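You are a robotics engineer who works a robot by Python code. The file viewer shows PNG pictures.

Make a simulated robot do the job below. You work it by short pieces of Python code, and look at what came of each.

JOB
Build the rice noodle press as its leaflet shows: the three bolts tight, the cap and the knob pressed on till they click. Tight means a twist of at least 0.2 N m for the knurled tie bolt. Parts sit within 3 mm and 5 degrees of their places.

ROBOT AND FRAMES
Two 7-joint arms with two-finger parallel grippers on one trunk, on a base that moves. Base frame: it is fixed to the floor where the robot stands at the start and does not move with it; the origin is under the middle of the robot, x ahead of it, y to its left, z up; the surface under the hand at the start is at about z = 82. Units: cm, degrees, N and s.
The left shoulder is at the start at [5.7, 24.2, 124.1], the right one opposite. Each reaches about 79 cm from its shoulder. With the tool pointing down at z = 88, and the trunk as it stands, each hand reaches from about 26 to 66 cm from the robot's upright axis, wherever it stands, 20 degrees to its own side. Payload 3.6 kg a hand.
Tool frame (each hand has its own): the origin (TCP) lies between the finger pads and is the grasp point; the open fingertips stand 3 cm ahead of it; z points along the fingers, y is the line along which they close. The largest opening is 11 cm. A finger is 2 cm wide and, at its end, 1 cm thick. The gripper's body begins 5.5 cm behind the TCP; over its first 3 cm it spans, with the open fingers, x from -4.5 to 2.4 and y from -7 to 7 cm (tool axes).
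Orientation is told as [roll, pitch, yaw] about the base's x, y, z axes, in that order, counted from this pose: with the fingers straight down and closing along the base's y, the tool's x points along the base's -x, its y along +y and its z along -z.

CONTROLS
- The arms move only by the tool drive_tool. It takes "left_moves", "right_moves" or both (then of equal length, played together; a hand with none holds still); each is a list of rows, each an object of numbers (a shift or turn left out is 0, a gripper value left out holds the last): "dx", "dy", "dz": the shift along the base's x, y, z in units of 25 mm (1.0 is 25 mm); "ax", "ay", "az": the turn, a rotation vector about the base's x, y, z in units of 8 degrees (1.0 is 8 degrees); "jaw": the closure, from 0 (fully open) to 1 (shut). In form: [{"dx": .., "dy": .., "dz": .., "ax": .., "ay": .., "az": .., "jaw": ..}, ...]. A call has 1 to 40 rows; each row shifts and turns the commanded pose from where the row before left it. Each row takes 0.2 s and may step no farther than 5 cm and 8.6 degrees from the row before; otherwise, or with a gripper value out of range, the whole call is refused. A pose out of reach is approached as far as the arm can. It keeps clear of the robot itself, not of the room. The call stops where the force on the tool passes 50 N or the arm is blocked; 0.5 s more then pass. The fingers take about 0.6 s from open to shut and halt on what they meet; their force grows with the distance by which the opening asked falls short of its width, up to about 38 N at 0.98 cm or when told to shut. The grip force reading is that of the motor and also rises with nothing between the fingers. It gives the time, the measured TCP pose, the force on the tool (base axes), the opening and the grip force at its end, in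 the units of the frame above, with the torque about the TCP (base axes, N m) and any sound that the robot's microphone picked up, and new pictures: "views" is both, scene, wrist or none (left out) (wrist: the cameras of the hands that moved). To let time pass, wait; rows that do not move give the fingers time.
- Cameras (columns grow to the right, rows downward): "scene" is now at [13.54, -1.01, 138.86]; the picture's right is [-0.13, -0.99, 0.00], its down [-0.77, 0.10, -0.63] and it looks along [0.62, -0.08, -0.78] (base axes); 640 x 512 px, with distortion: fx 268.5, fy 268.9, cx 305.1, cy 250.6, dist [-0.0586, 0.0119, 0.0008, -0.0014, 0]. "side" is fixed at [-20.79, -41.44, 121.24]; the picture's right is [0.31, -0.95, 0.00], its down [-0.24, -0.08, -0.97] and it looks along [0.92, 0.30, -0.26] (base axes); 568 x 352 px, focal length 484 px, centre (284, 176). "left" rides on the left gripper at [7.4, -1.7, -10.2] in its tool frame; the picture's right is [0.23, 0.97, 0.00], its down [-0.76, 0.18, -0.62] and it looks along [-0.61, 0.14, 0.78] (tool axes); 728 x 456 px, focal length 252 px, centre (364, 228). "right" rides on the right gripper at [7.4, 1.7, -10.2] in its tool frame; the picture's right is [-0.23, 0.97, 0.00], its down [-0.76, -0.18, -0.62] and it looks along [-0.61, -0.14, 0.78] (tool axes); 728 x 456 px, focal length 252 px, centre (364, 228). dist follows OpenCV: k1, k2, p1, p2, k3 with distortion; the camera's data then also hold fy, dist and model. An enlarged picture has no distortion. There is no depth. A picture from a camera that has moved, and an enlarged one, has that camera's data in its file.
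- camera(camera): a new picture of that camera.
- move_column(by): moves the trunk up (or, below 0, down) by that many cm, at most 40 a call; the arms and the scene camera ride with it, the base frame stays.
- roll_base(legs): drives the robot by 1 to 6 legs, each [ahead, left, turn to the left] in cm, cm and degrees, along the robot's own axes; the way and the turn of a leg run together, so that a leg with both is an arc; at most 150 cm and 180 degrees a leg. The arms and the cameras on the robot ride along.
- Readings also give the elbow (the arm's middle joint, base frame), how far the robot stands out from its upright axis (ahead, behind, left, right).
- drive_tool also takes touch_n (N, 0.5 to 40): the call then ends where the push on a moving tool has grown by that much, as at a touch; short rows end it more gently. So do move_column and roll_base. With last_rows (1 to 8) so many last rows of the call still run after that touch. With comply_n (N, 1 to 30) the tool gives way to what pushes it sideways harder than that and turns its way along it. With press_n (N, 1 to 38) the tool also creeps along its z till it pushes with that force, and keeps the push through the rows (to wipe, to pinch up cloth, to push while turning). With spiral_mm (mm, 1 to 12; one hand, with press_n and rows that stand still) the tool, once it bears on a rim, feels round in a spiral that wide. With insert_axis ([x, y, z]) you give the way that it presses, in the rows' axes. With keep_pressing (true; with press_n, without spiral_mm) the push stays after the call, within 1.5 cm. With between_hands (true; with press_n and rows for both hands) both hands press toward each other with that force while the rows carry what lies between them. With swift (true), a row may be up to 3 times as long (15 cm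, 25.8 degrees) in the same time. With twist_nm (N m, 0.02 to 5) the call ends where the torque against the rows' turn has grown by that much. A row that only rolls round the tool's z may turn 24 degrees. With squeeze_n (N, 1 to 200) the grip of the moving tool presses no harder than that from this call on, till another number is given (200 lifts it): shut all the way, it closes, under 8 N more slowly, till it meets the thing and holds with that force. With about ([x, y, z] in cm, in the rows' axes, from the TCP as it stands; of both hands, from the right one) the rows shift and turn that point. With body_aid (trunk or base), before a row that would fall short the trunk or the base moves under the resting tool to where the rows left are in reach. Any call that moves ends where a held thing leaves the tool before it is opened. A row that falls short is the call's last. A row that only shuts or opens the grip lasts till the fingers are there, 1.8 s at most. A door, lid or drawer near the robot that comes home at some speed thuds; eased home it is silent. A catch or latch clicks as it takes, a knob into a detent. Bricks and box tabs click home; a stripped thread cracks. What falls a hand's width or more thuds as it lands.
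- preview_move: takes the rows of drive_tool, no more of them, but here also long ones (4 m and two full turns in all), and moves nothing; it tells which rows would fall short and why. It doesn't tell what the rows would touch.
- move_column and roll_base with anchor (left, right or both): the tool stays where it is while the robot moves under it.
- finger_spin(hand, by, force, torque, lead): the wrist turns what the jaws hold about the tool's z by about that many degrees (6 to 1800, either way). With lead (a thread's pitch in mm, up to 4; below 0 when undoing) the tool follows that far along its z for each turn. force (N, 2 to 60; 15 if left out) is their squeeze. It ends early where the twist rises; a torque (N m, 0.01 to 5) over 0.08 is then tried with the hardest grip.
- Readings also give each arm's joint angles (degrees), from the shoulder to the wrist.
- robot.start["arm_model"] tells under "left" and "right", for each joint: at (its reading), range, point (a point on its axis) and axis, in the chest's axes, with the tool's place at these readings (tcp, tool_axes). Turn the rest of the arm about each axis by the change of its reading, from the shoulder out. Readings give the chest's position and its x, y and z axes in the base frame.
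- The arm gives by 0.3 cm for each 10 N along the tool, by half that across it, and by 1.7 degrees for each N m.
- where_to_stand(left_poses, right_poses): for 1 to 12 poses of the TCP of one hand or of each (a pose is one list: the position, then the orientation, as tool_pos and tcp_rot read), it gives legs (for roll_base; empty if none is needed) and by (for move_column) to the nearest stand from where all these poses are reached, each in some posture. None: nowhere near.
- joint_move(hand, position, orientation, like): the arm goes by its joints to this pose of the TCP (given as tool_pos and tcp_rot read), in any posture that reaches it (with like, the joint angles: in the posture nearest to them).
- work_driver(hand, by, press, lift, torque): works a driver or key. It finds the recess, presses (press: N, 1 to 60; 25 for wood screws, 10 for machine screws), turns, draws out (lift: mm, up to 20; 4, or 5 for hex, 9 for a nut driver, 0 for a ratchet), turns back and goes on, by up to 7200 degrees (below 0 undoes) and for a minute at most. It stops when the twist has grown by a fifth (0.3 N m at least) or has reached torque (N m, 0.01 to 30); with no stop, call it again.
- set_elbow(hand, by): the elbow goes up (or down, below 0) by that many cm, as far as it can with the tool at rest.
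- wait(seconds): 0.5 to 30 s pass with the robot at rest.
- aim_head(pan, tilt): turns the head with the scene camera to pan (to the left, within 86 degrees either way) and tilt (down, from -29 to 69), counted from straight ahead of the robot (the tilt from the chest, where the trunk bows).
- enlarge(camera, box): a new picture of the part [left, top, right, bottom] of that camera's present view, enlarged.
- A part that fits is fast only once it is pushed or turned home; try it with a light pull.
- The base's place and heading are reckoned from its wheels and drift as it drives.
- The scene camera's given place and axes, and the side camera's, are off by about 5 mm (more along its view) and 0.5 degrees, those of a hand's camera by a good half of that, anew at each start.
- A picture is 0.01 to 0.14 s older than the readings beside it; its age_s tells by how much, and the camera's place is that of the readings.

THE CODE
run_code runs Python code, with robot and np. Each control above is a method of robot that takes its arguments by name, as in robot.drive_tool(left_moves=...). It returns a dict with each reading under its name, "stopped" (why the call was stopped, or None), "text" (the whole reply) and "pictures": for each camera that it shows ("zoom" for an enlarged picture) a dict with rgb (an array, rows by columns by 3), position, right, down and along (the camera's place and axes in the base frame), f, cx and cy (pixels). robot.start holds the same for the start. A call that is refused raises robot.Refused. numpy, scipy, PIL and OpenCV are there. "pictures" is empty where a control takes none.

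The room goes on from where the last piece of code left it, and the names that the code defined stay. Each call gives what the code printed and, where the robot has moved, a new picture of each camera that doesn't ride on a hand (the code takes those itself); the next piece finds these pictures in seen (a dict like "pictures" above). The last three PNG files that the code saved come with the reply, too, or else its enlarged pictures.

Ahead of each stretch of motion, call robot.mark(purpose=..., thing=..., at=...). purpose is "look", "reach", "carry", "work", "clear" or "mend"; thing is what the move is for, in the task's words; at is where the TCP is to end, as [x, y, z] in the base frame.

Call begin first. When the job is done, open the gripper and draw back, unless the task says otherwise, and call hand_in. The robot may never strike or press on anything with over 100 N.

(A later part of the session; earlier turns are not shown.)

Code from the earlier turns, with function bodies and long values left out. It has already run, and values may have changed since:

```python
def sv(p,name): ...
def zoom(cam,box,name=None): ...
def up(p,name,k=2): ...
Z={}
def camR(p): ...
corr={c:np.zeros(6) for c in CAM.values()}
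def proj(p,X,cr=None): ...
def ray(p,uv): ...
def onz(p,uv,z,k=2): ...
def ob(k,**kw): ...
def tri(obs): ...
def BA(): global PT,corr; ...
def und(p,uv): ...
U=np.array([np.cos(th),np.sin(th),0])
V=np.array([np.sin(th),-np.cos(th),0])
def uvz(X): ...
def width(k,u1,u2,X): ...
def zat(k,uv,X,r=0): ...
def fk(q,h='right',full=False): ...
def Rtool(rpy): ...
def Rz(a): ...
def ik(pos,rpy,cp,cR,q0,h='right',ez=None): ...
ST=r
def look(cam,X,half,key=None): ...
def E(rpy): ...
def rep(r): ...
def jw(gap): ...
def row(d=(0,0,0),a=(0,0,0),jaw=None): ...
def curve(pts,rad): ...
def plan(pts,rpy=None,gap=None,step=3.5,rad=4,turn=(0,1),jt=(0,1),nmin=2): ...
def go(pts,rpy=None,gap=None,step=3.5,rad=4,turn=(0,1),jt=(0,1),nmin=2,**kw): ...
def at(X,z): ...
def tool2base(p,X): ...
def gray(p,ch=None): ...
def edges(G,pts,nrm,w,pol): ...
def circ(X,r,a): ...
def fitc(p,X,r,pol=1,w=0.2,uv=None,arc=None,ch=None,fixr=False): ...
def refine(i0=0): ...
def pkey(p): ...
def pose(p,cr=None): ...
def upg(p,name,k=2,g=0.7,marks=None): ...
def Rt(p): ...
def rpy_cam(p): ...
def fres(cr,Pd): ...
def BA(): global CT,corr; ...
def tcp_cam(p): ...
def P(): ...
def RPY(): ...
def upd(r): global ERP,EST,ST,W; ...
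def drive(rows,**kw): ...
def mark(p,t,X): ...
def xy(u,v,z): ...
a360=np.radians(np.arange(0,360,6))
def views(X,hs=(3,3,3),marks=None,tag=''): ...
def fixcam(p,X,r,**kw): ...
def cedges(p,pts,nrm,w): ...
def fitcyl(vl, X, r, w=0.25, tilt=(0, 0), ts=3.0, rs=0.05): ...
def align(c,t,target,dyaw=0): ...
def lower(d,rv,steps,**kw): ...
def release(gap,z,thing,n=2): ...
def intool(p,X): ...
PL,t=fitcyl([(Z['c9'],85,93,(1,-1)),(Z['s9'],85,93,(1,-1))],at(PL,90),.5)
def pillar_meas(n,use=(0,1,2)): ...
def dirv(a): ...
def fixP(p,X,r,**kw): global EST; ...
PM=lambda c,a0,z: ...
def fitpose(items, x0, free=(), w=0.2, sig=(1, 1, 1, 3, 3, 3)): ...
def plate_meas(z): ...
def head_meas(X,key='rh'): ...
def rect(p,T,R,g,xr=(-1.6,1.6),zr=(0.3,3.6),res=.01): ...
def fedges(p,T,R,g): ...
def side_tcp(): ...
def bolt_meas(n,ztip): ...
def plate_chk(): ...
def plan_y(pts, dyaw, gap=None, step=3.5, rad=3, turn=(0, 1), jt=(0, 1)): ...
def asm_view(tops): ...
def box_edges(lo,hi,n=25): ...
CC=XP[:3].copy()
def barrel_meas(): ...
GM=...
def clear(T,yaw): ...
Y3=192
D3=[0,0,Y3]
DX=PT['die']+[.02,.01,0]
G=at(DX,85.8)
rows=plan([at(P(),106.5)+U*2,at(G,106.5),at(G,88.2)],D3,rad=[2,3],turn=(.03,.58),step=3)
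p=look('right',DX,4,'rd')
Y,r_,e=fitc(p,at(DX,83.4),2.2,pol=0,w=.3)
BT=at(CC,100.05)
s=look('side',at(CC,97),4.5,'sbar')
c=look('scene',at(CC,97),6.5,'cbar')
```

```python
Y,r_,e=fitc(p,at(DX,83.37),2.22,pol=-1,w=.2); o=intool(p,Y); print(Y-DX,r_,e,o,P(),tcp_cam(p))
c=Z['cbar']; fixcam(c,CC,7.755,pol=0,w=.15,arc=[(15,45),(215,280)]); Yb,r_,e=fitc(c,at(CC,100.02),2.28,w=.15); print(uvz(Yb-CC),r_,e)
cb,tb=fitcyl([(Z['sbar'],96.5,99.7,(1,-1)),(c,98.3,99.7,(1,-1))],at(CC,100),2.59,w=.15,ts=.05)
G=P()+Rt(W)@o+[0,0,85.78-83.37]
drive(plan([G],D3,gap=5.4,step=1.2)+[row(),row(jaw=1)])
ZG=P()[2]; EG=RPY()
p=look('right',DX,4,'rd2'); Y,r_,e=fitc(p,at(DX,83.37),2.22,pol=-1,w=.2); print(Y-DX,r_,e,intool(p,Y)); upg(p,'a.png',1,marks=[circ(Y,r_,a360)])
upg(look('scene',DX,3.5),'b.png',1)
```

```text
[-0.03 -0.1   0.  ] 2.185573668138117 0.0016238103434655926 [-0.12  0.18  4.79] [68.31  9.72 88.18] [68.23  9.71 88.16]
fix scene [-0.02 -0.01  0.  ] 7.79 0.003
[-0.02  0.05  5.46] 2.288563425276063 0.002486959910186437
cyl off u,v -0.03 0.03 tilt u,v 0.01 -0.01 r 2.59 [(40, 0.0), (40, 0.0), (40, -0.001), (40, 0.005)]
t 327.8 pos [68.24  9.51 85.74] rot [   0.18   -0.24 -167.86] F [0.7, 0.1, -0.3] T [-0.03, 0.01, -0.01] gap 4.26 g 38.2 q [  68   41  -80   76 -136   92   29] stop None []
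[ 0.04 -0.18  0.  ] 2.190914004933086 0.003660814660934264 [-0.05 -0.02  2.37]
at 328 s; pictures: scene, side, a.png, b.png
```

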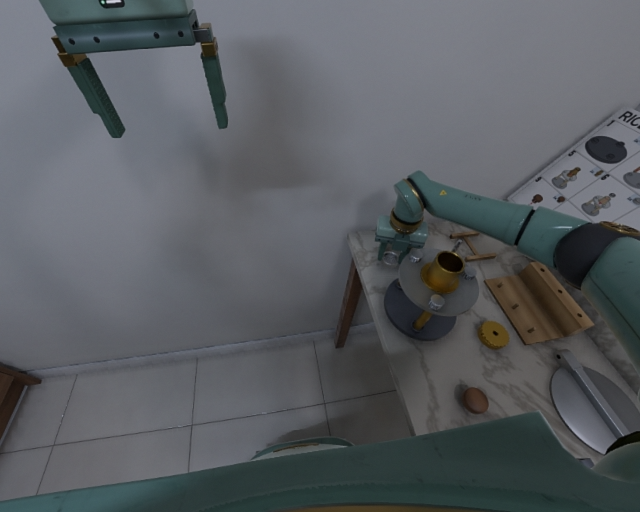

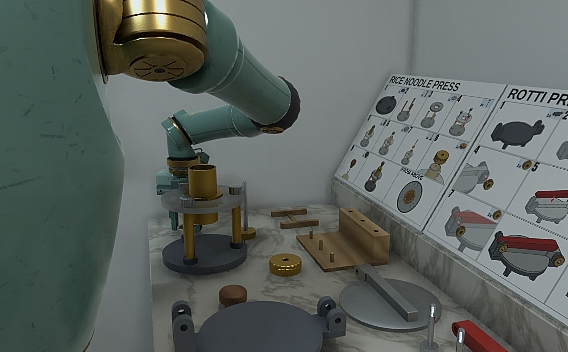

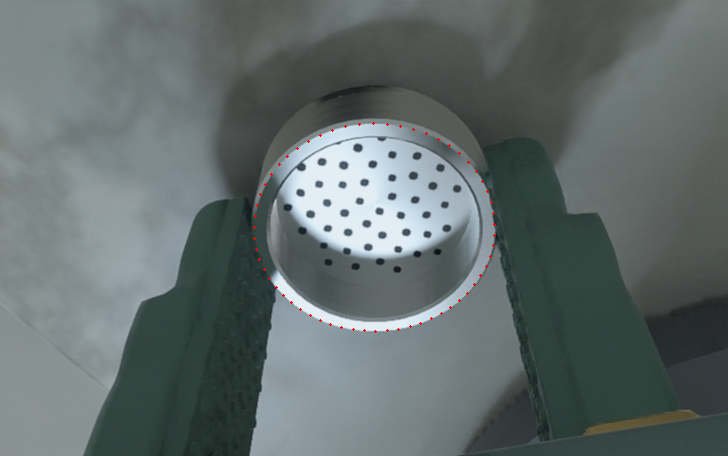

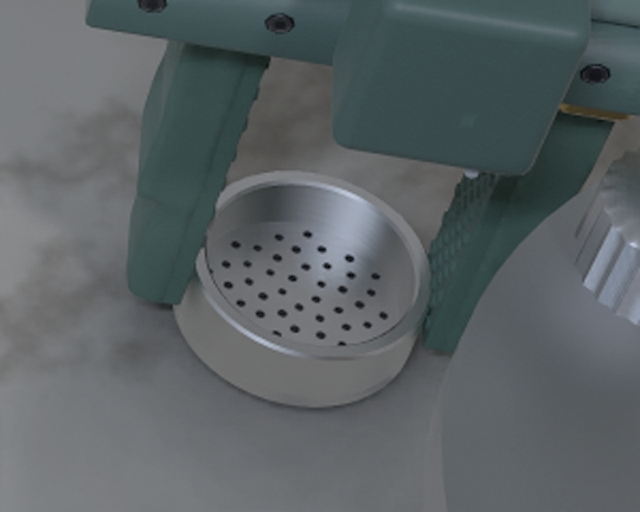

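```python
BT=at(CC-U*.025+V*.035,100.02)
mark('carry','die',at(BT,103.1))
go([at(P(),107.3),at(BT,107.3),at(BT,104.4)],EG,rad=[3.5,2.5],step=3)
def mouth_views(z,hs=(3.6,2.6,3.6),k=(1.5,1.5,1)):
    out=[look(cam,at(BT,z),hh,'m'+cam) for cam,hh in zip(('right','side','scene'),hs)]
    for p,n,kk in zip(out,'abc',k): upg(p,n+'.png',kk,marks=[circ(BT,2.285,a360)])
    return out
h,s,c=mouth_views(100.7)
```

```text
t 331.4 pos [ 57.68  -0.19 104.47] rot [   0.04    0.14 -167.93] F [0.3, -0.1, -0.9] T [0.02, 0.0, 0.01] gap 4.26 g 37.3 q [  85   70  -78  124 -130  114   36] stop None []
at 331 s; pictures: scene, side, a.png, b.png, c.png
```

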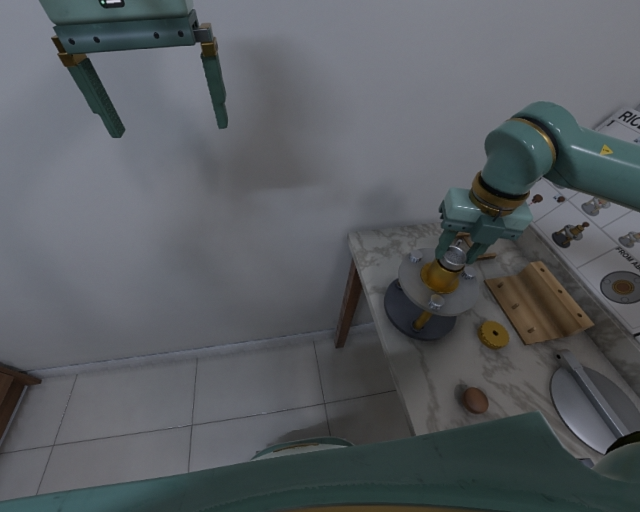

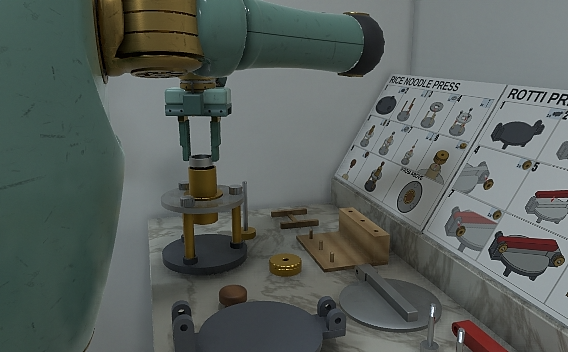

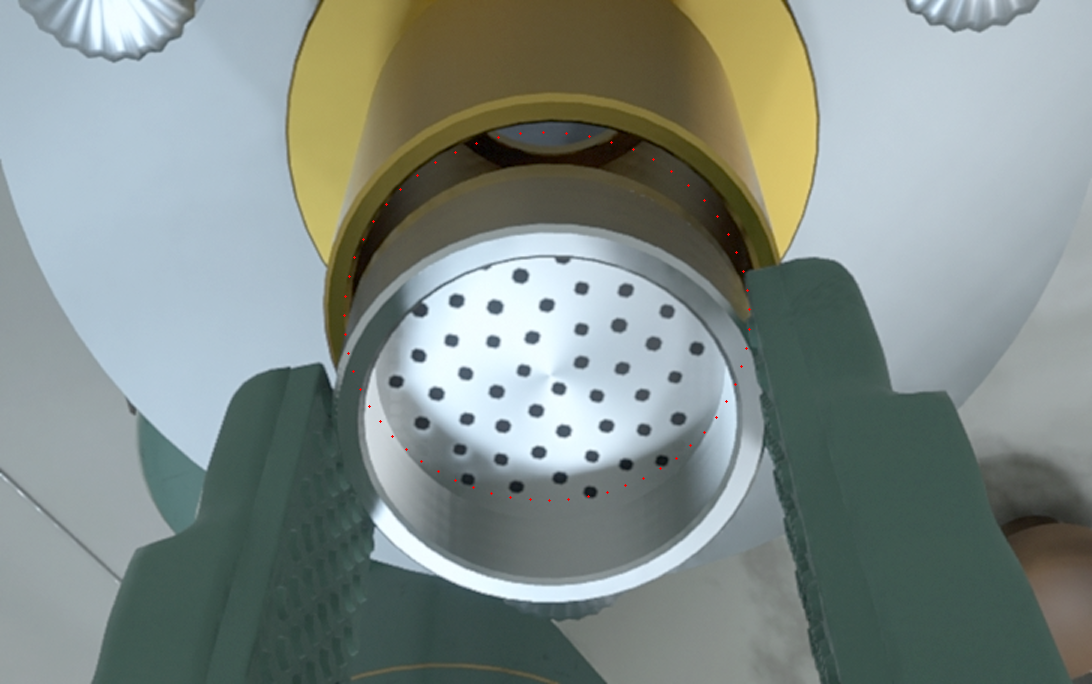

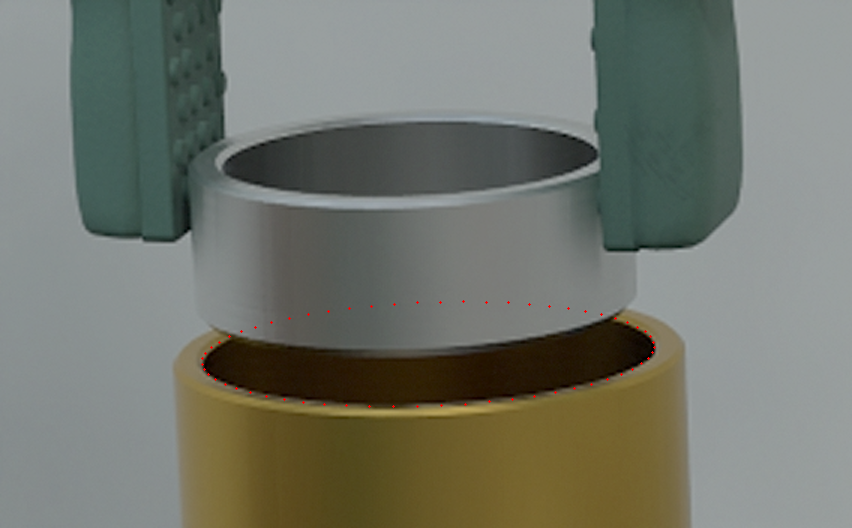

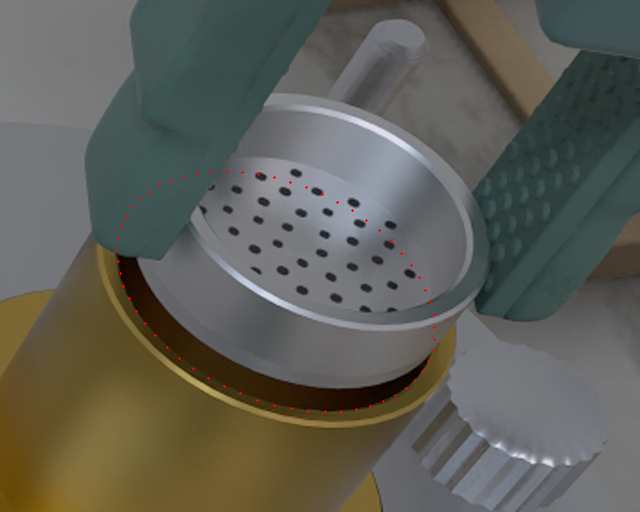

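```python
def die_meas(h,s,c,zb):
    rim=at(BT,100.05)
    fixcam(h,rim,2.31,pol=1,w=.25,arc=[(-60,60)]); fixcam(c,rim,2.31,pol=1,w=.15,arc=[(90,235)])
    its=[(h,(0,0,.1),2.235,[(-55,55)]),(c,(0,0,.1),2.235,[(115,235)]),(s,(0,0,.1),2.235,[(125,290)]),(s,(0,0,1.35),1.91,[(-50,290)]),(h,(0,0,1.38),2.19,[(130,230)])]
    x=fitpose(its,np.r_[at(BT,zb)-V*.1-U*.05,0,0,0],sig=(1,1,1,.5,.5,.01),w=.15); print('die',uvz(x[:3]-at(BT,0)),x[3:5])
    return x
x=die_meas(h,s,c,100.6)
Y,r_,e=fitc(h,at(x,x[2]+1.38),2.19,pol=-1,w=.15); print(uvz(Y-BT),r_,e,intool(h,Y))
for p,n in zip((h,s,c),'abc'): upg(p,n+'.png',1,marks=[circ(at(BT,100.05),2.31,a360),circ(x[:3]+[0,0,.1],2.235,a360),circ(x[:3]+[0,0,1.38],2.19,a360)])
```

```text
fix right [-0.08  0.09  0.  ] 2.353 0.002
fix scene [ 0.32 -0.1   0.  ] 2.147 0.015
fit [(55, 0.004), (12, 0.016), (168, 0.005), (22, 0.021)]
die [ -0.01  -0.09 100.66] [ 0.33 -1.43]
[-0.09 -0.14  2.02] 2.2256472148248685 0.007794068824965361 [-0.   -0.02  2.38]
at 331 s; pictures: a.png, b.png, c.png
```

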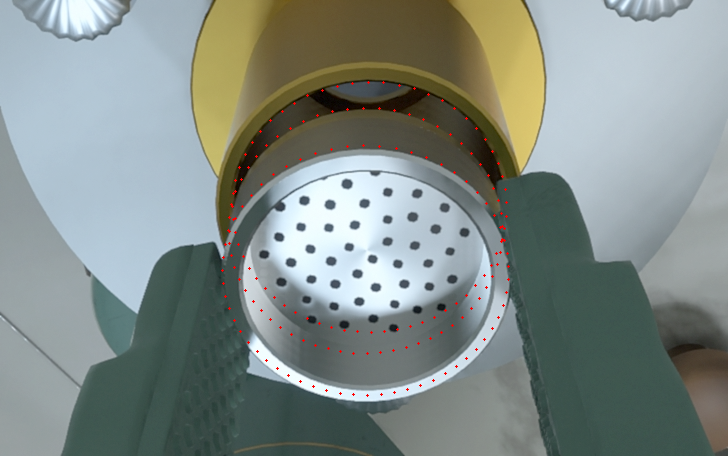

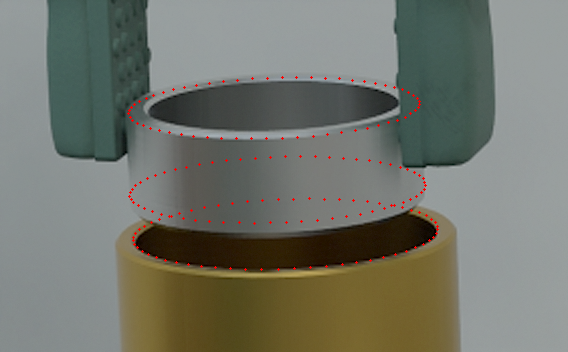

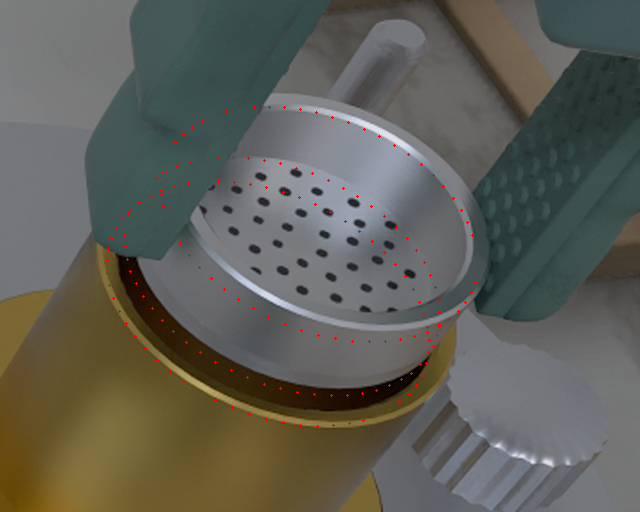

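```python
corr.pop(pkey(c)); fixcam(c,BT,2.288,pol=1,w=.08,arc=[(100,225)],fixr=True)
cd,td=fitcyl([(s,100.8,101.3,(1,-1)),(c,100.9,101.3,(1,-1))],at(BT-V*.12-U*.08,101),2.235,w=.1,ts=.01); print(uvz(cd-BT))
cb,tb=fitcyl([(s,98.9,99.8,(1,-1)),(c,98.6,99.7,(1,-1))],at(BT,100),2.59,w=.1,ts=.01); print(uvz(cb-BT))
Y,r_,e=fitc(c,at(cd,102.08),2.2,pol=-1,w=.1,arc=[(-70,20),(130,240)]); print(uvz(Y-BT),r_,e)
upg(c,'a.png',1.5,marks=[circ(BT,2.288,a360),circ(Y,r_,a360),circ(at(BT-V*.13-U*.09,100.65),2.13,a360)])
```

```text
fix scene [-0.02 -0.    0.  ] 2.288 0.008
cyl off u,v 0.005 0.009 tilt u,v 0.0 -0.0 r 2.224 [(40, -0.002), (40, 0.005), (2, 0.014), (40, 0.0)]
[-0.08 -0.11  0.98]
cyl off u,v 0.023 0.013 tilt u,v 0.0 -0.0 r 2.588 [(40, -0.003), (40, -0.004), (31, 0.003), (40, 0.005)]
[ 0.02  0.01 -0.02]
[-0.07 -0.12  2.06] 2.2287482294235077 0.0030143321147646507
at 331 s; pictures: a.png
```

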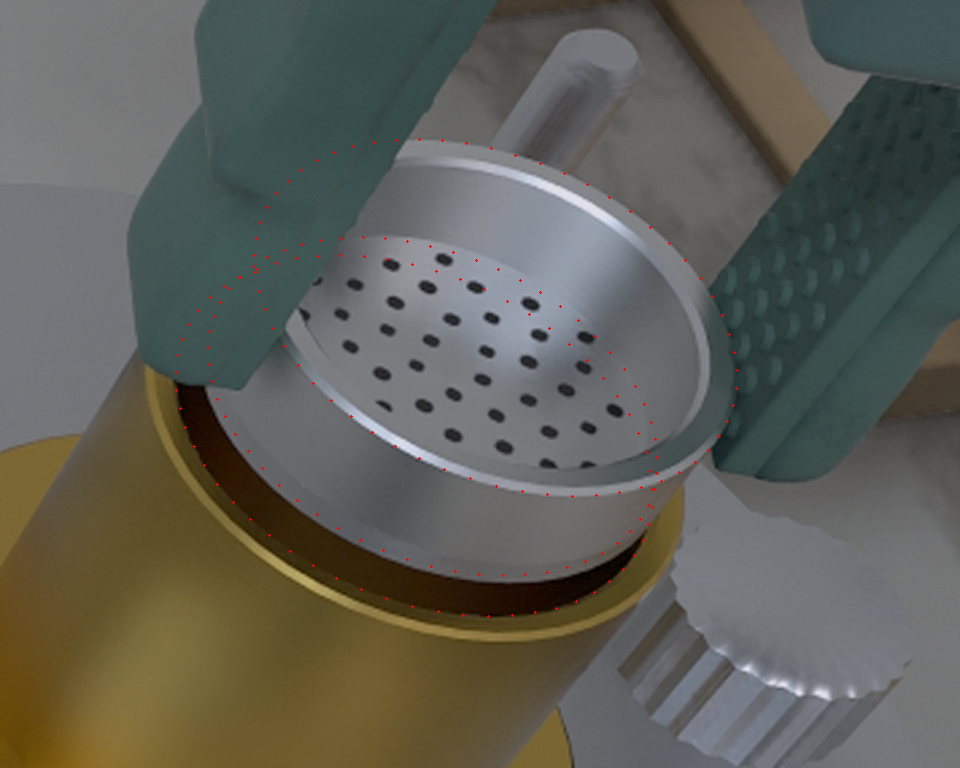

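```python
BT=BT+U*.012+V*.007
lower(U*.095+V*.13,np.zeros(3),[.1,.15,.2,.2,.2,.2,.15,.1],touch_n=3)
h,s,c=mouth_views(100.4,k=(1,1.5,1))
cd,td=fitcyl([(s,100.2,100.6,(1,-1)),(c,100.3,100.6,(1,))],at(BT,100.4),2.235,w=.1,ts=.01)
```

```text
t 333.4 pos [ 57.89  -0.31 103.18] rot [   0.02    0.01 -167.95] F [-0.6, 0.3, -0.2] T [-0.02, -0.01, -0.02] gap 4.26 g 38.2 q [  83   70  -79  123 -131  112   37] stop None []
cyl off u,v -0.003 0.039 tilt u,v -0.0 0.0 r 2.216 [(40, -0.0), (37, -0.001), (4, 0.0)]
at 333 s; pictures: scene, side, a.png, b.png, c.png
```

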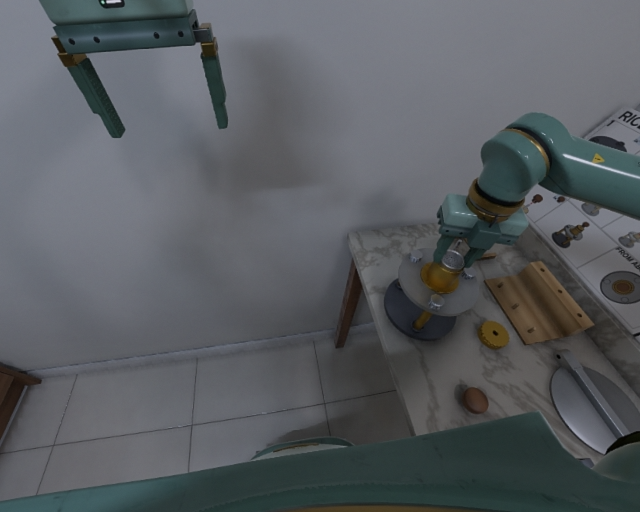

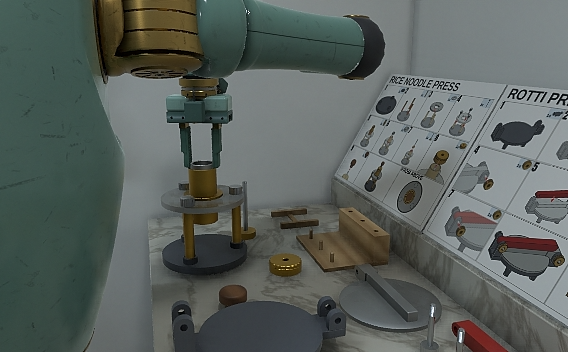

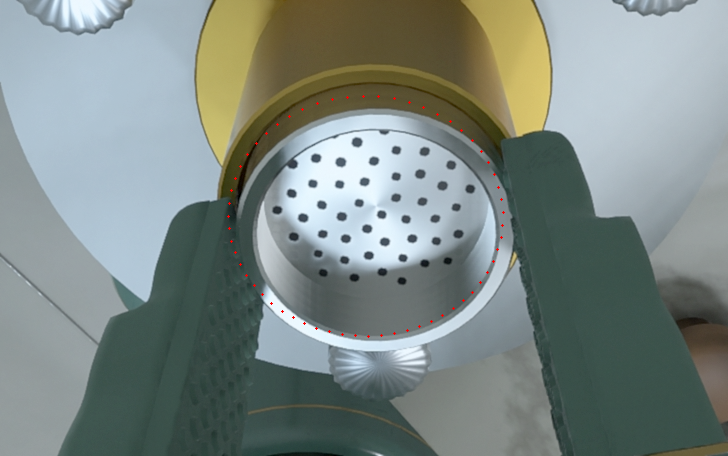

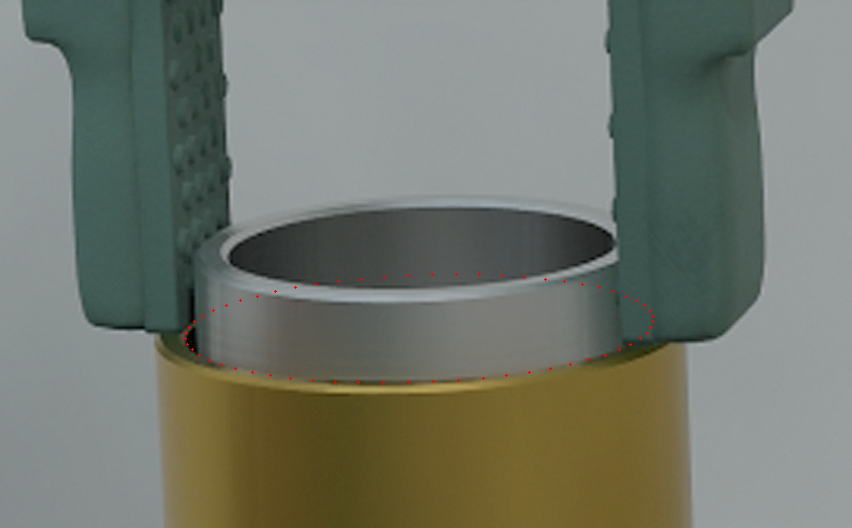

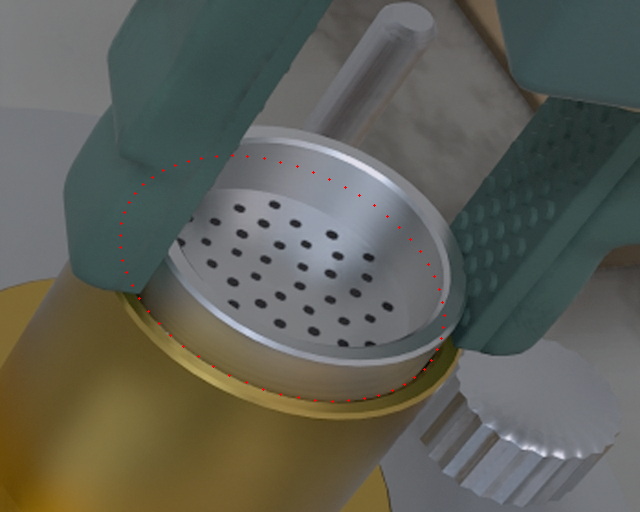

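```python
release(5.4,105.5,'die')
h=look('right',at(BT,95),4.2,'hin'); upg(h,'a.png',1.5,g=.5,marks=[circ(at(BT,z),2.22,a360) for z in(91.5,)])
```

```text
t 334.6 pos [ 57.94  -0.27 105.53] rot [   0.01    0.06 -167.89] F [-0.3, -0.1, -0.6] T [-0.05, -0.03, 0.01] gap 5.35 g 0.0 q [  86   70  -78  123 -130  116   35] stop None ['heard: thud']
at 335 s; pictures: scene, side, a.png
```

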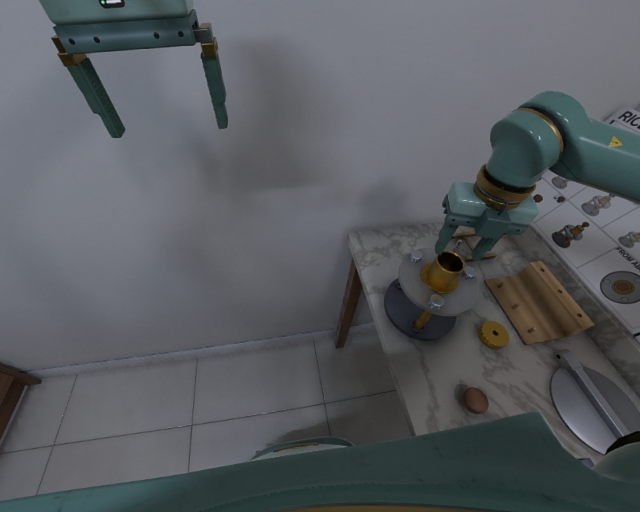

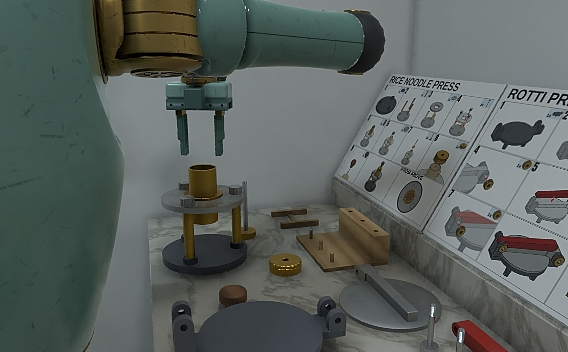

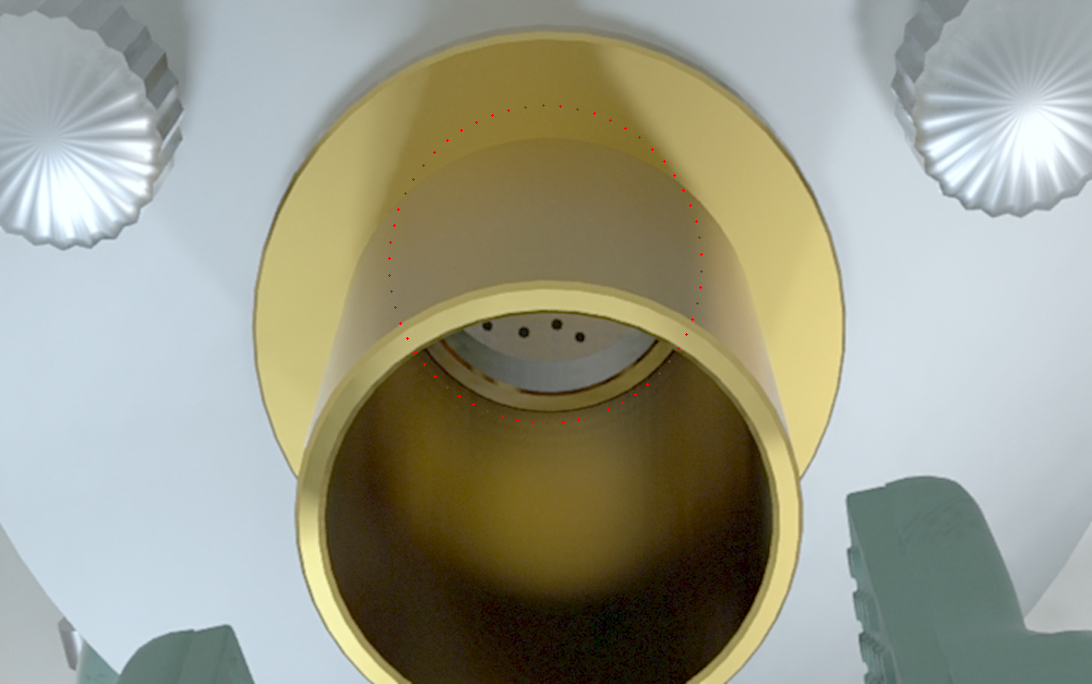

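```python
s=look('side',at(PL,90),5); c,t=fitcyl([(s,84.5,90.5,(1,-1)),(Z['c9'],85,93,(1,-1))],PL,.5)
G=at(PL,94.5); mark('reach','plunger',G)
go([at(G,105.5),at(G,98)],D3,gap=3.0,rad=4,step=3)
h=look('right',at(PL,89),5,'hpl'); s=look('side',at(PL,95),3)
Y,r_,e=fitc(h,at(PL,83.2),2.2,pol=-1,w=.3,ch='gold'); print(Y-PL,r_,e,intool(h,Y)); upg(h,'a.png',1,marks=[circ(Y,r_,a360),circ(at(Y,94.3),.5,a360)]); upg(s,'b.png',1)
```

```text
cyl off u,v 0.011 0.013 tilt u,v -0.05 -0.01 r 0.499 [(33, -0.008), (36, -0.006), (40, 0.008), (40, 0.01)]
t 337.1 pos [70.44 -3.45 97.94] rot [  -0.16   -0.15 -168.11] F [0.2, 0.6, 0.3] T [-0.01, -0.03, -0.03] gap 2.92 g 0.1 q [  79   66  -80   93 -129  102   16] stop None []
[-0.03 -0.11 -6.8 ] 2.2493633224542537 0.005074751191389559 [ 0.04  0.15 14.69]
at 337 s; pictures: scene, side, a.png, b.png
```

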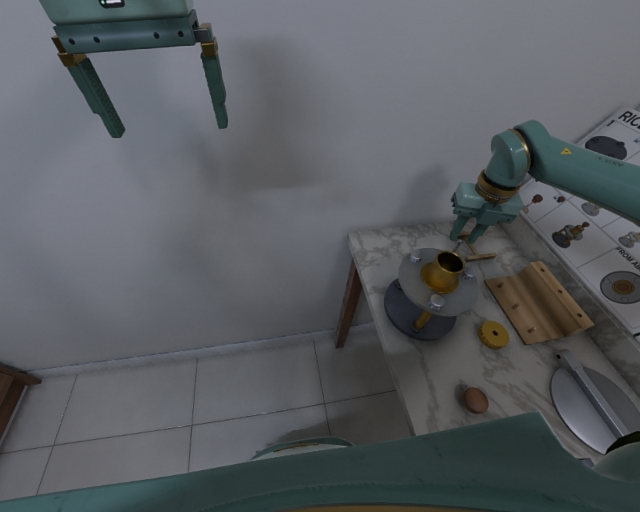

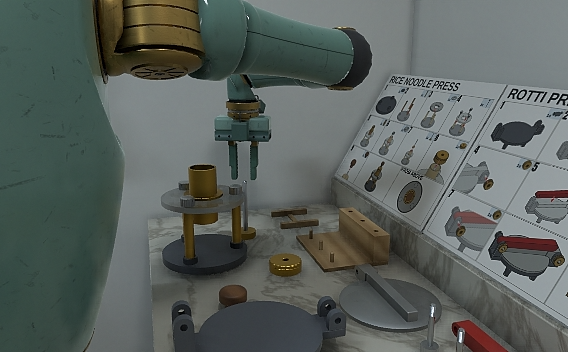

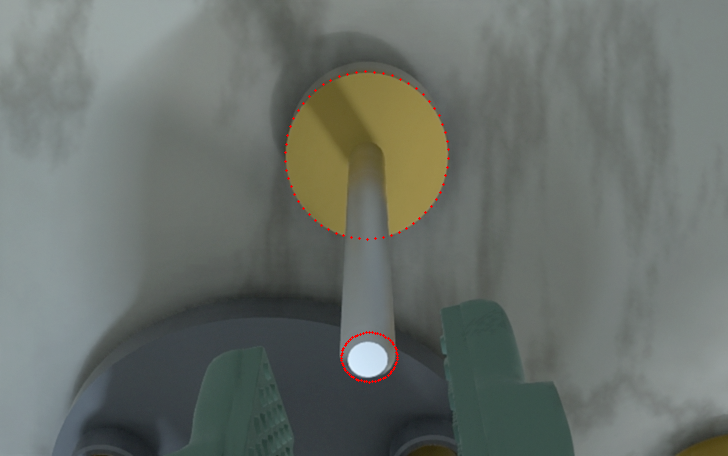

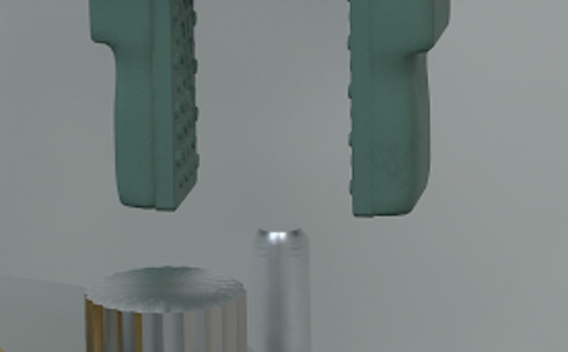

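```python
G=at(P()+Y-tcp_cam(h),94.4)
drive(plan([G],D3,gap=2.0,step=1.8)+[row(),row(jaw=1)])
ZG=P()[2]; EG=RPY()
mark('carry','plunger',at(BT,103.9))
go([at(P(),116),at(BT,116),at(BT,113.2)],EG,rad=[3.5,2.2],step=3.5)
h,s,c=mouth_views(102,(3.6,4,4.5),k=(1,1.5,1))
```

```text
t 338.7 pos [70.46 -3.58 94.44] rot [   0.07    0.24 -167.6 ] F [-0.3, -0.7, 0.3] T [0.02, 0.06, -0.04] gap 0.95 g 38.0 q [  74   65  -80   92 -129   97   18] stop None []
t 342.0 pos [ 57.71  -0.08 113.27] rot [   0.25    0.21 -167.72] F [1.5, 0.9, -2.3] T [0.03, 0.01, 0.02] gap 0.95 g 38.1 q [  96   68  -74  122 -129  131   27] stop None []
at 342 s; pictures: scene, side, a.png, b.png, c.png
```

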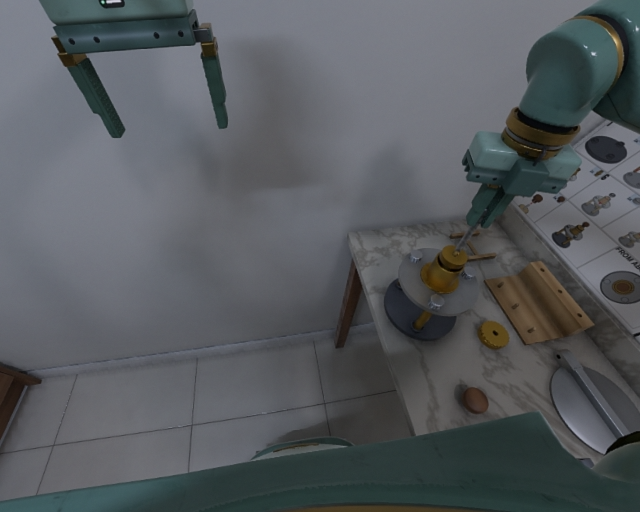

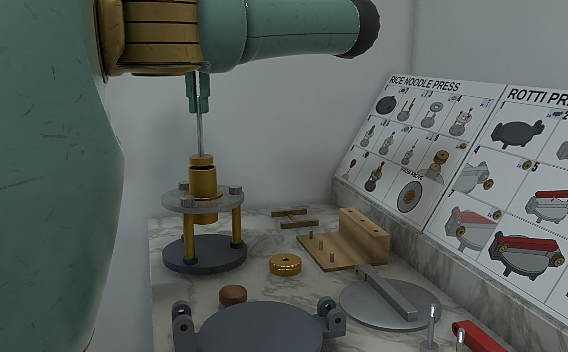

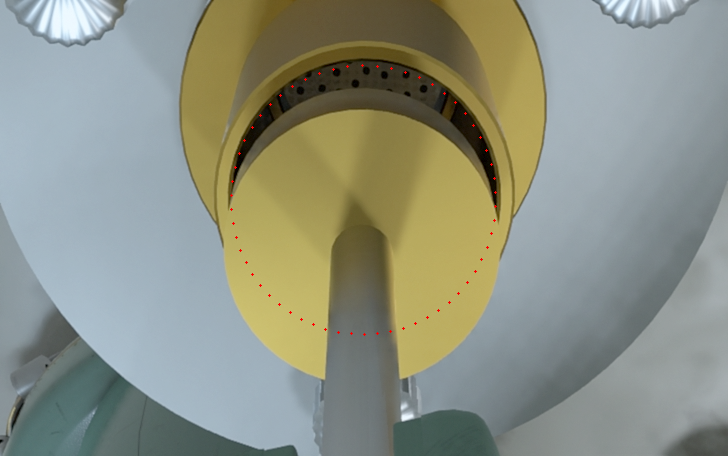

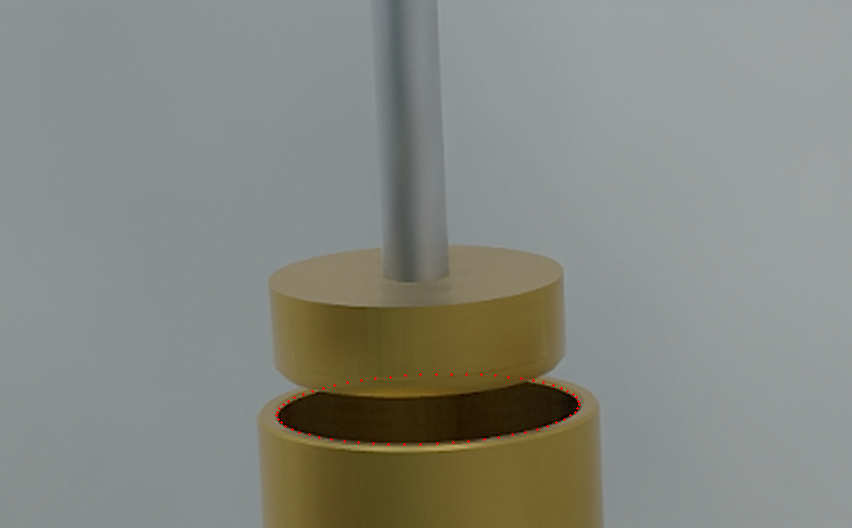

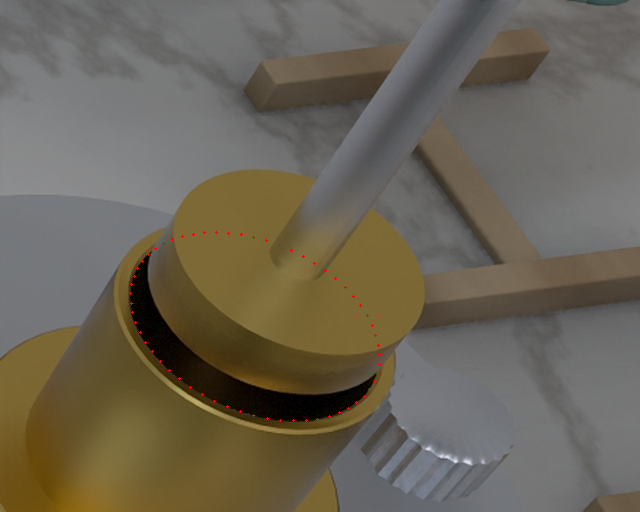

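```python
s2=look('side',at(BT,104),6.5)
fixcam(c,BT,2.288,pol=1,w=.08,arc=[(70,235)],fixr=True)
fixcam(h,at(BT,100.03),2.3,pol=1,w=.2,arc=[(-75,75)])
cb,tb=fitcyl([(s,98.9,99.8,(1,-1)),(c,98.3,99.7,(1,-1))],at(BT,100),2.59,w=.1,ts=.01)
cp_,tp=fitcyl([(s2,102.8,109.5,(1,-1)),(c,103,108.3,(1,-1))],at(BT,101),.5,w=.3)
fitcyl([(s,101,101.9,(1,-1))],cp_,2.22,w=.1,ts=.01)
zt=(zat('mside',(417/.75,306/.75),cp_,2.22)+zat('mside',(470/.75,246/.75),cp_,-2.1))/2; print(zt)
Y,r_,e=fitc(h,at(cp_,zt),2.22,pol=-1,w=.15,arc=[(-70,70),(110,155),(205,250)]); print(uvz(Y-BT),r_,e)
Y,r_,e=fitc(c,at(cp_,zt),2.22,pol=-1,w=.1,ch='gold',arc=[(-110,-40),(5,80)]); print(uvz(Y-BT),r_,e)
```

```text
fix scene [ 0.01 -0.01  0.  ] 2.288 0.008
fix right [-0.04  0.02  0.  ] 2.352 0.001
cyl off u,v 0.016 0.008 tilt u,v 0.0 -0.0 r 2.587 [(40, -0.006), (40, -0.005), (40, 0.005), (40, 0.008)]
cyl off u,v -0.044 -0.077 tilt u,v -0.13 -0.37 r 0.494 [(40, -0.007), (40, -0.009), (40, 0.007), (40, 0.009)]
cyl off u,v 0.385 0.022 tilt u,v 0.0 -0.0 r 2.212 [(40, 0.0), (40, -0.0)]
102.11357777729006
[-0.07 -0.12  2.09] 2.2278562367007666 0.001824434227412297
[-0.05 -0.07  2.09] 2.2274335976463076 0.0030727064644060498
at 342 s; pictures: 364_zoom.png
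```

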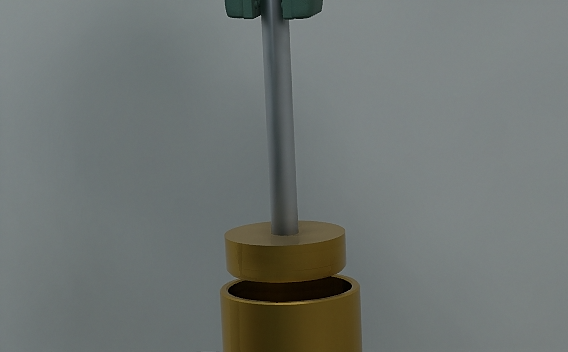

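```python
BT=BT+U*.01+V*.005
lower(U*.06+V*.1,np.zeros(3),[.1,.2,.25,.25,.3,.4]+[.5]*13+[.4,.3,.25,.2,.15,.15,.12,.12,.12],touch_n=3.5)
s=look('side',at(BT,101.5),3.5); upg(s,'a.png',1)
```

```text
t 347.4 pos [ 57.76  -0.21 104.15] rot [   0.18    0.12 -167.68] F [0.2, -0.7, -1.6] T [-0.02, 0.04, 0.01] gap 0.95 g 38.1 q [  82   70  -75  124 -132  115   35] stop stopped in row 25 (right hand): the force on the tool changed by as much as was asked; the commanded pose now lies on the row's line, as far along as the tool got ["stopped in row 25 (right hand): the force on the tool changed by as much as was asked; the commanded pose now lies on the row's line, as far along as the tool got"]
at 347 s; pictures: scene, side, a.png
```

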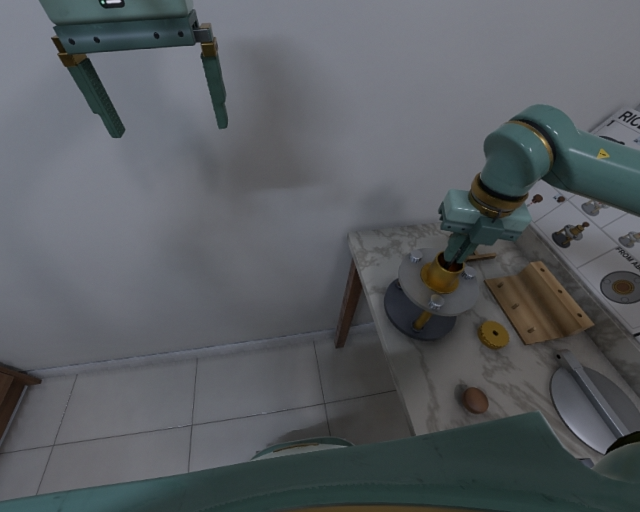

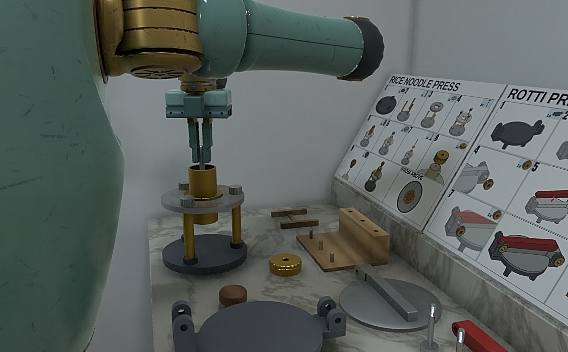

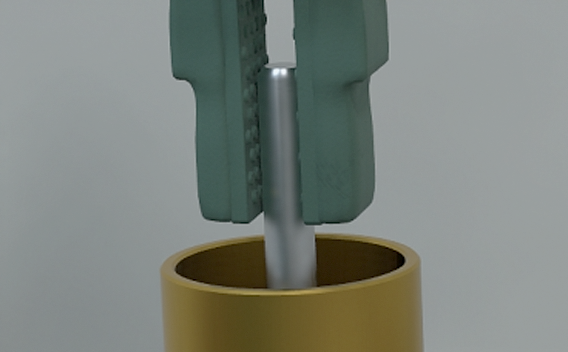

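```python
release(2.6,108,'plunger')
c=look('scene',PT['cap'],4); CX,r_,e=fitc(c,PT['cap'],2.9,pol=-1,ch='gold',w=.3,arc=[(-115,40)]); print(CX-PT['cap'],r_,e)
assert np.linalg.norm(CX-PT['cap'])<.3
CX=PT['cap']; G=at(CX,85.4); mark('reach','cap',G)
rows=plan([at(P(),110)+V*2,at(G,110),at(G,88)],D3,gap=7.6,rad=[2,7],jt=(.1,.6),step=3.2)
print(len(rows),robot.preview_move(right_moves=rows)['text'])
drive(rows); print(ST['right_elbow'])
h=look('right',CX,4.2,'hcap'); Y,r_,e=fitc(h,CX,2.9,pol=-1,w=.3); print(Y-CX,r_,e,intool(h,Y)); upg(h,'a.png',1.5,marks=[circ(Y,r_,a360),circ(Y,.6,a360)])
s=look('side',at(BT,101.5),3.5,'srod'); c=look('scene',at(BT,101.5),3.8,'crod')
fixcam(c,BT,2.288,pol=1,w=.08,arc=[(0,280)],fixr=True)
cb,tb=fitcyl([(s,98.3,99.8,(1,-1)),(c,98.3,99.7,(1,-1))],at(BT,100),2.59,w=.1,ts=.01)
RT,tp=fitcyl([(s,101,103.5,(1,-1)),(c,100.5,103.5,(1,-1))],at(BT,104),.5,w=.2,ts=.3); print(zat('srod',(566,130),RT))
upg(s,'b.png',1,marks=[circ(RT,.37,a360)]); upg(c,'c.png',1,marks=[circ(RT,.37,a360)])
```

```text
t 348.7 pos [ 57.84  -0.13 107.95] rot [   0.08    0.2  -167.65] F [0.4, 0.0, 0.9] T [-0.01, -0.04, -0.01] gap 2.54 g 0.2 q [  87   69  -74  123 -130  122   32] stop None []
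[-0.03  0.07  0.  ] 2.8906291760018585 0.03881522015507777
15 every row is in reach
t 352.2 pos [ 57.28 -16.75  88.02] rot [   0.16    0.05 -168.05] F [-0.4, 0.0, -0.3] T [-0.02, 0.0, -0.01] gap 7.62 g 0.1 q [  68   92  -98  119 -128   69   34] stop None []
[44.44, -37.28, 122.62]
[-0.   -0.26  0.  ] 2.8559122503487786 0.03319240167766235 [0.03 0.07 4.14]
fix scene [ 0.02 -0.01  0.  ] 2.288 0.006
cyl off u,v 0.001 -0.002 tilt u,v 0.0 -0.0 r 2.591 [(38, -0.002), (40, -0.002), (40, 0.002), (40, 0.002)]
cyl off u,v -0.012 0.022 tilt u,v -0.01 -0.05 r 0.498 [(40, -0.003), (40, -0.003), (40, 0.004), (40, 0.004)]
104.0637022286661
at 352 s; pictures: scene, side, a.png, b.png, c.png
```

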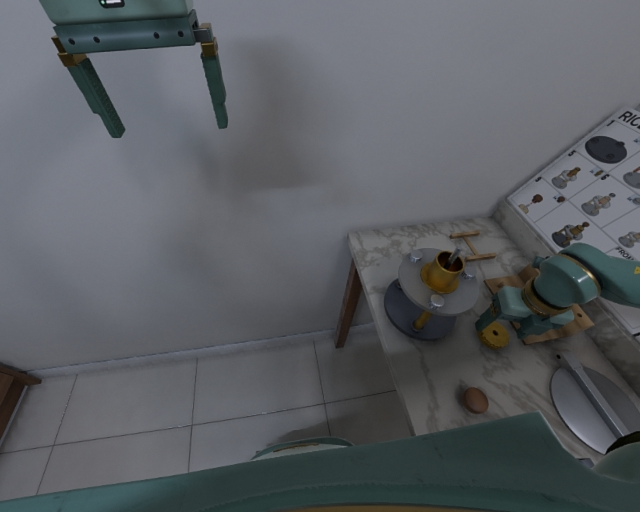

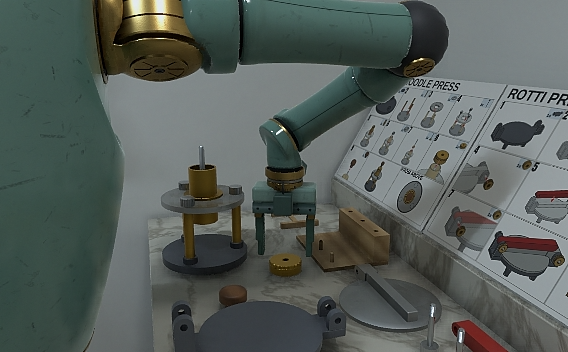

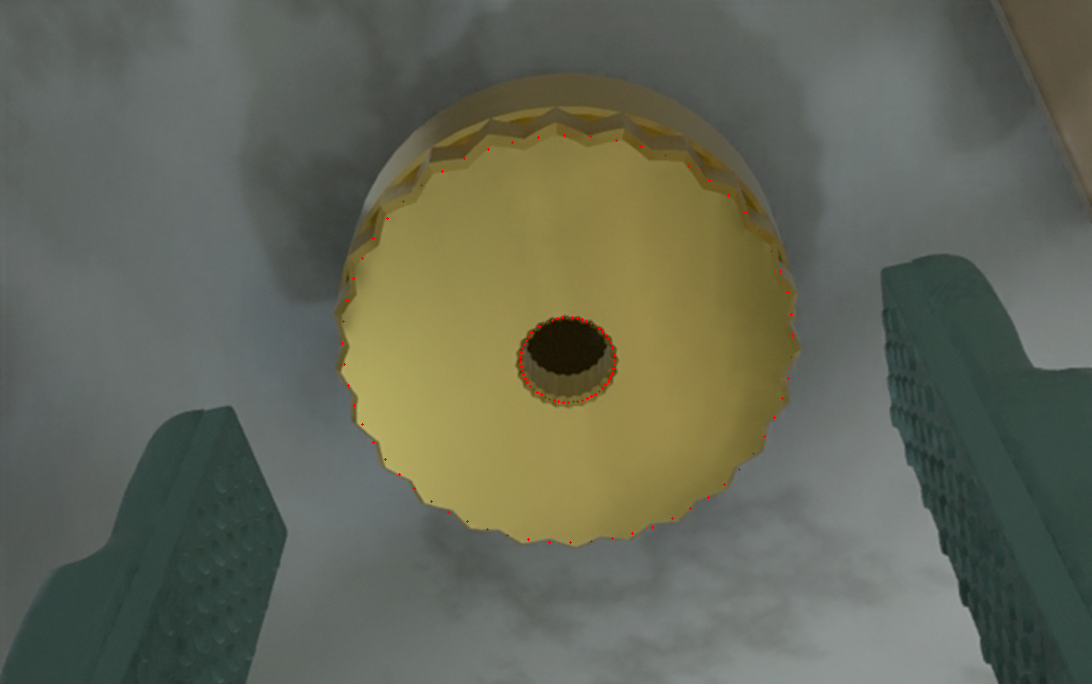

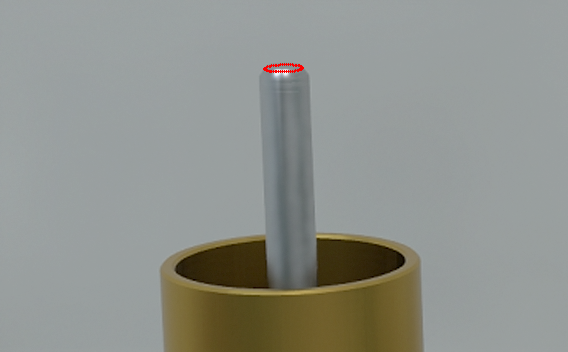

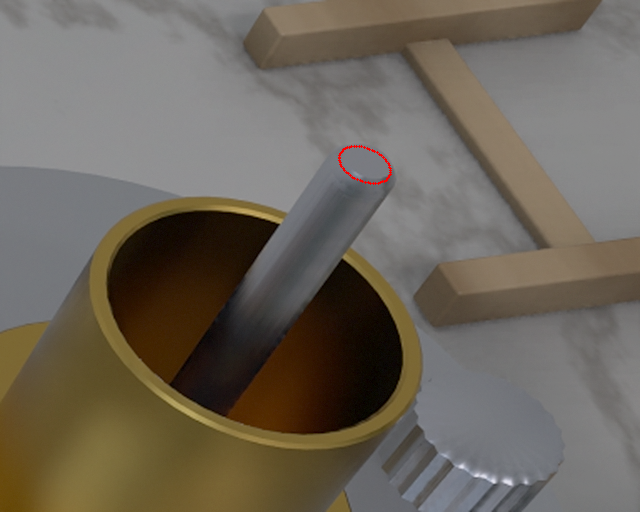

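```python
G=P()+Rt(W)@[.02,.06,4.17]+[0,0,85.4-CX[2]]
drive(plan([G],D3,gap=6.8,step=1.3)+[row(),row(jaw=1)])
ZG=P()[2]; EG=RPY()
mark('carry','cap',at(BT,103.3))
go([at(P(),111.5),at(BT,111.5),at(BT,107.9)],EG,rad=[3.5,2.5],step=3.5)
zc=P()[2]-ZG+CX[2]
h=look('right',at(BT,104),5,'hc'); s=look('side',at(BT,103),4.5,'sc'); c=look('scene',at(BT,102.5),5.5,'cc')
fixcam(c,BT,2.288,pol=1,w=.08,arc=[(70,235)],fixr=True)
cc,tc=fitcyl([(s,zc-1.7,zc-.75,(1,-1)),(c,zc-1.7,zc-.75,(1,))],at(BT,zc-1),2.97,w=.3,ts=.01)
Y,r_,e=fitc(c,at(cc,zc),.66,pol=1,w=.15); print(zc,uvz(Y-BT),r_,e)
for p,n in zip((h,s,c),'abc'): upg(p,n+'.png',1 if p is h else 1.5,marks=[circ(at(BT,zc),.66,a360),circ(at(BT,zc),2.88,a360),circ(at(BT,zc-1.88),2.95,a360)])
```

```text
t 354.4 pos [ 57.35 -16.72  85.39] rot [  -0.27   -0.21 -168.08] F [-1.5, -1.0, 1.6] T [-0.01, -0.03, 0.0] gap 5.93 g 37.3 q [  66   89 -100  115 -127   64   36] stop None []
t 358.0 pos [ 57.73  -0.15 107.84] rot [  -0.31   -0.31 -168.01] F [1.4, 0.1, -0.6] T [0.02, 0.02, -0.01] gap 5.93 g 38.0 q [  77   68  -62  123 -135  128   28] stop None []
fix scene [ 0.02 -0.02  0.  ] 2.288 0.012
cyl off u,v -0.086 -0.219 tilt u,v -0.0 -0.0 r 2.856 [(40, -0.0), (40, 0.0), (6, 0.006)]
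106.30095151464488 [-0.06 -0.11  6.28] 0.5466805251861329 0.013829731795801492
at 358 s; pictures: scene, side, a.png, b.png, c.png
```

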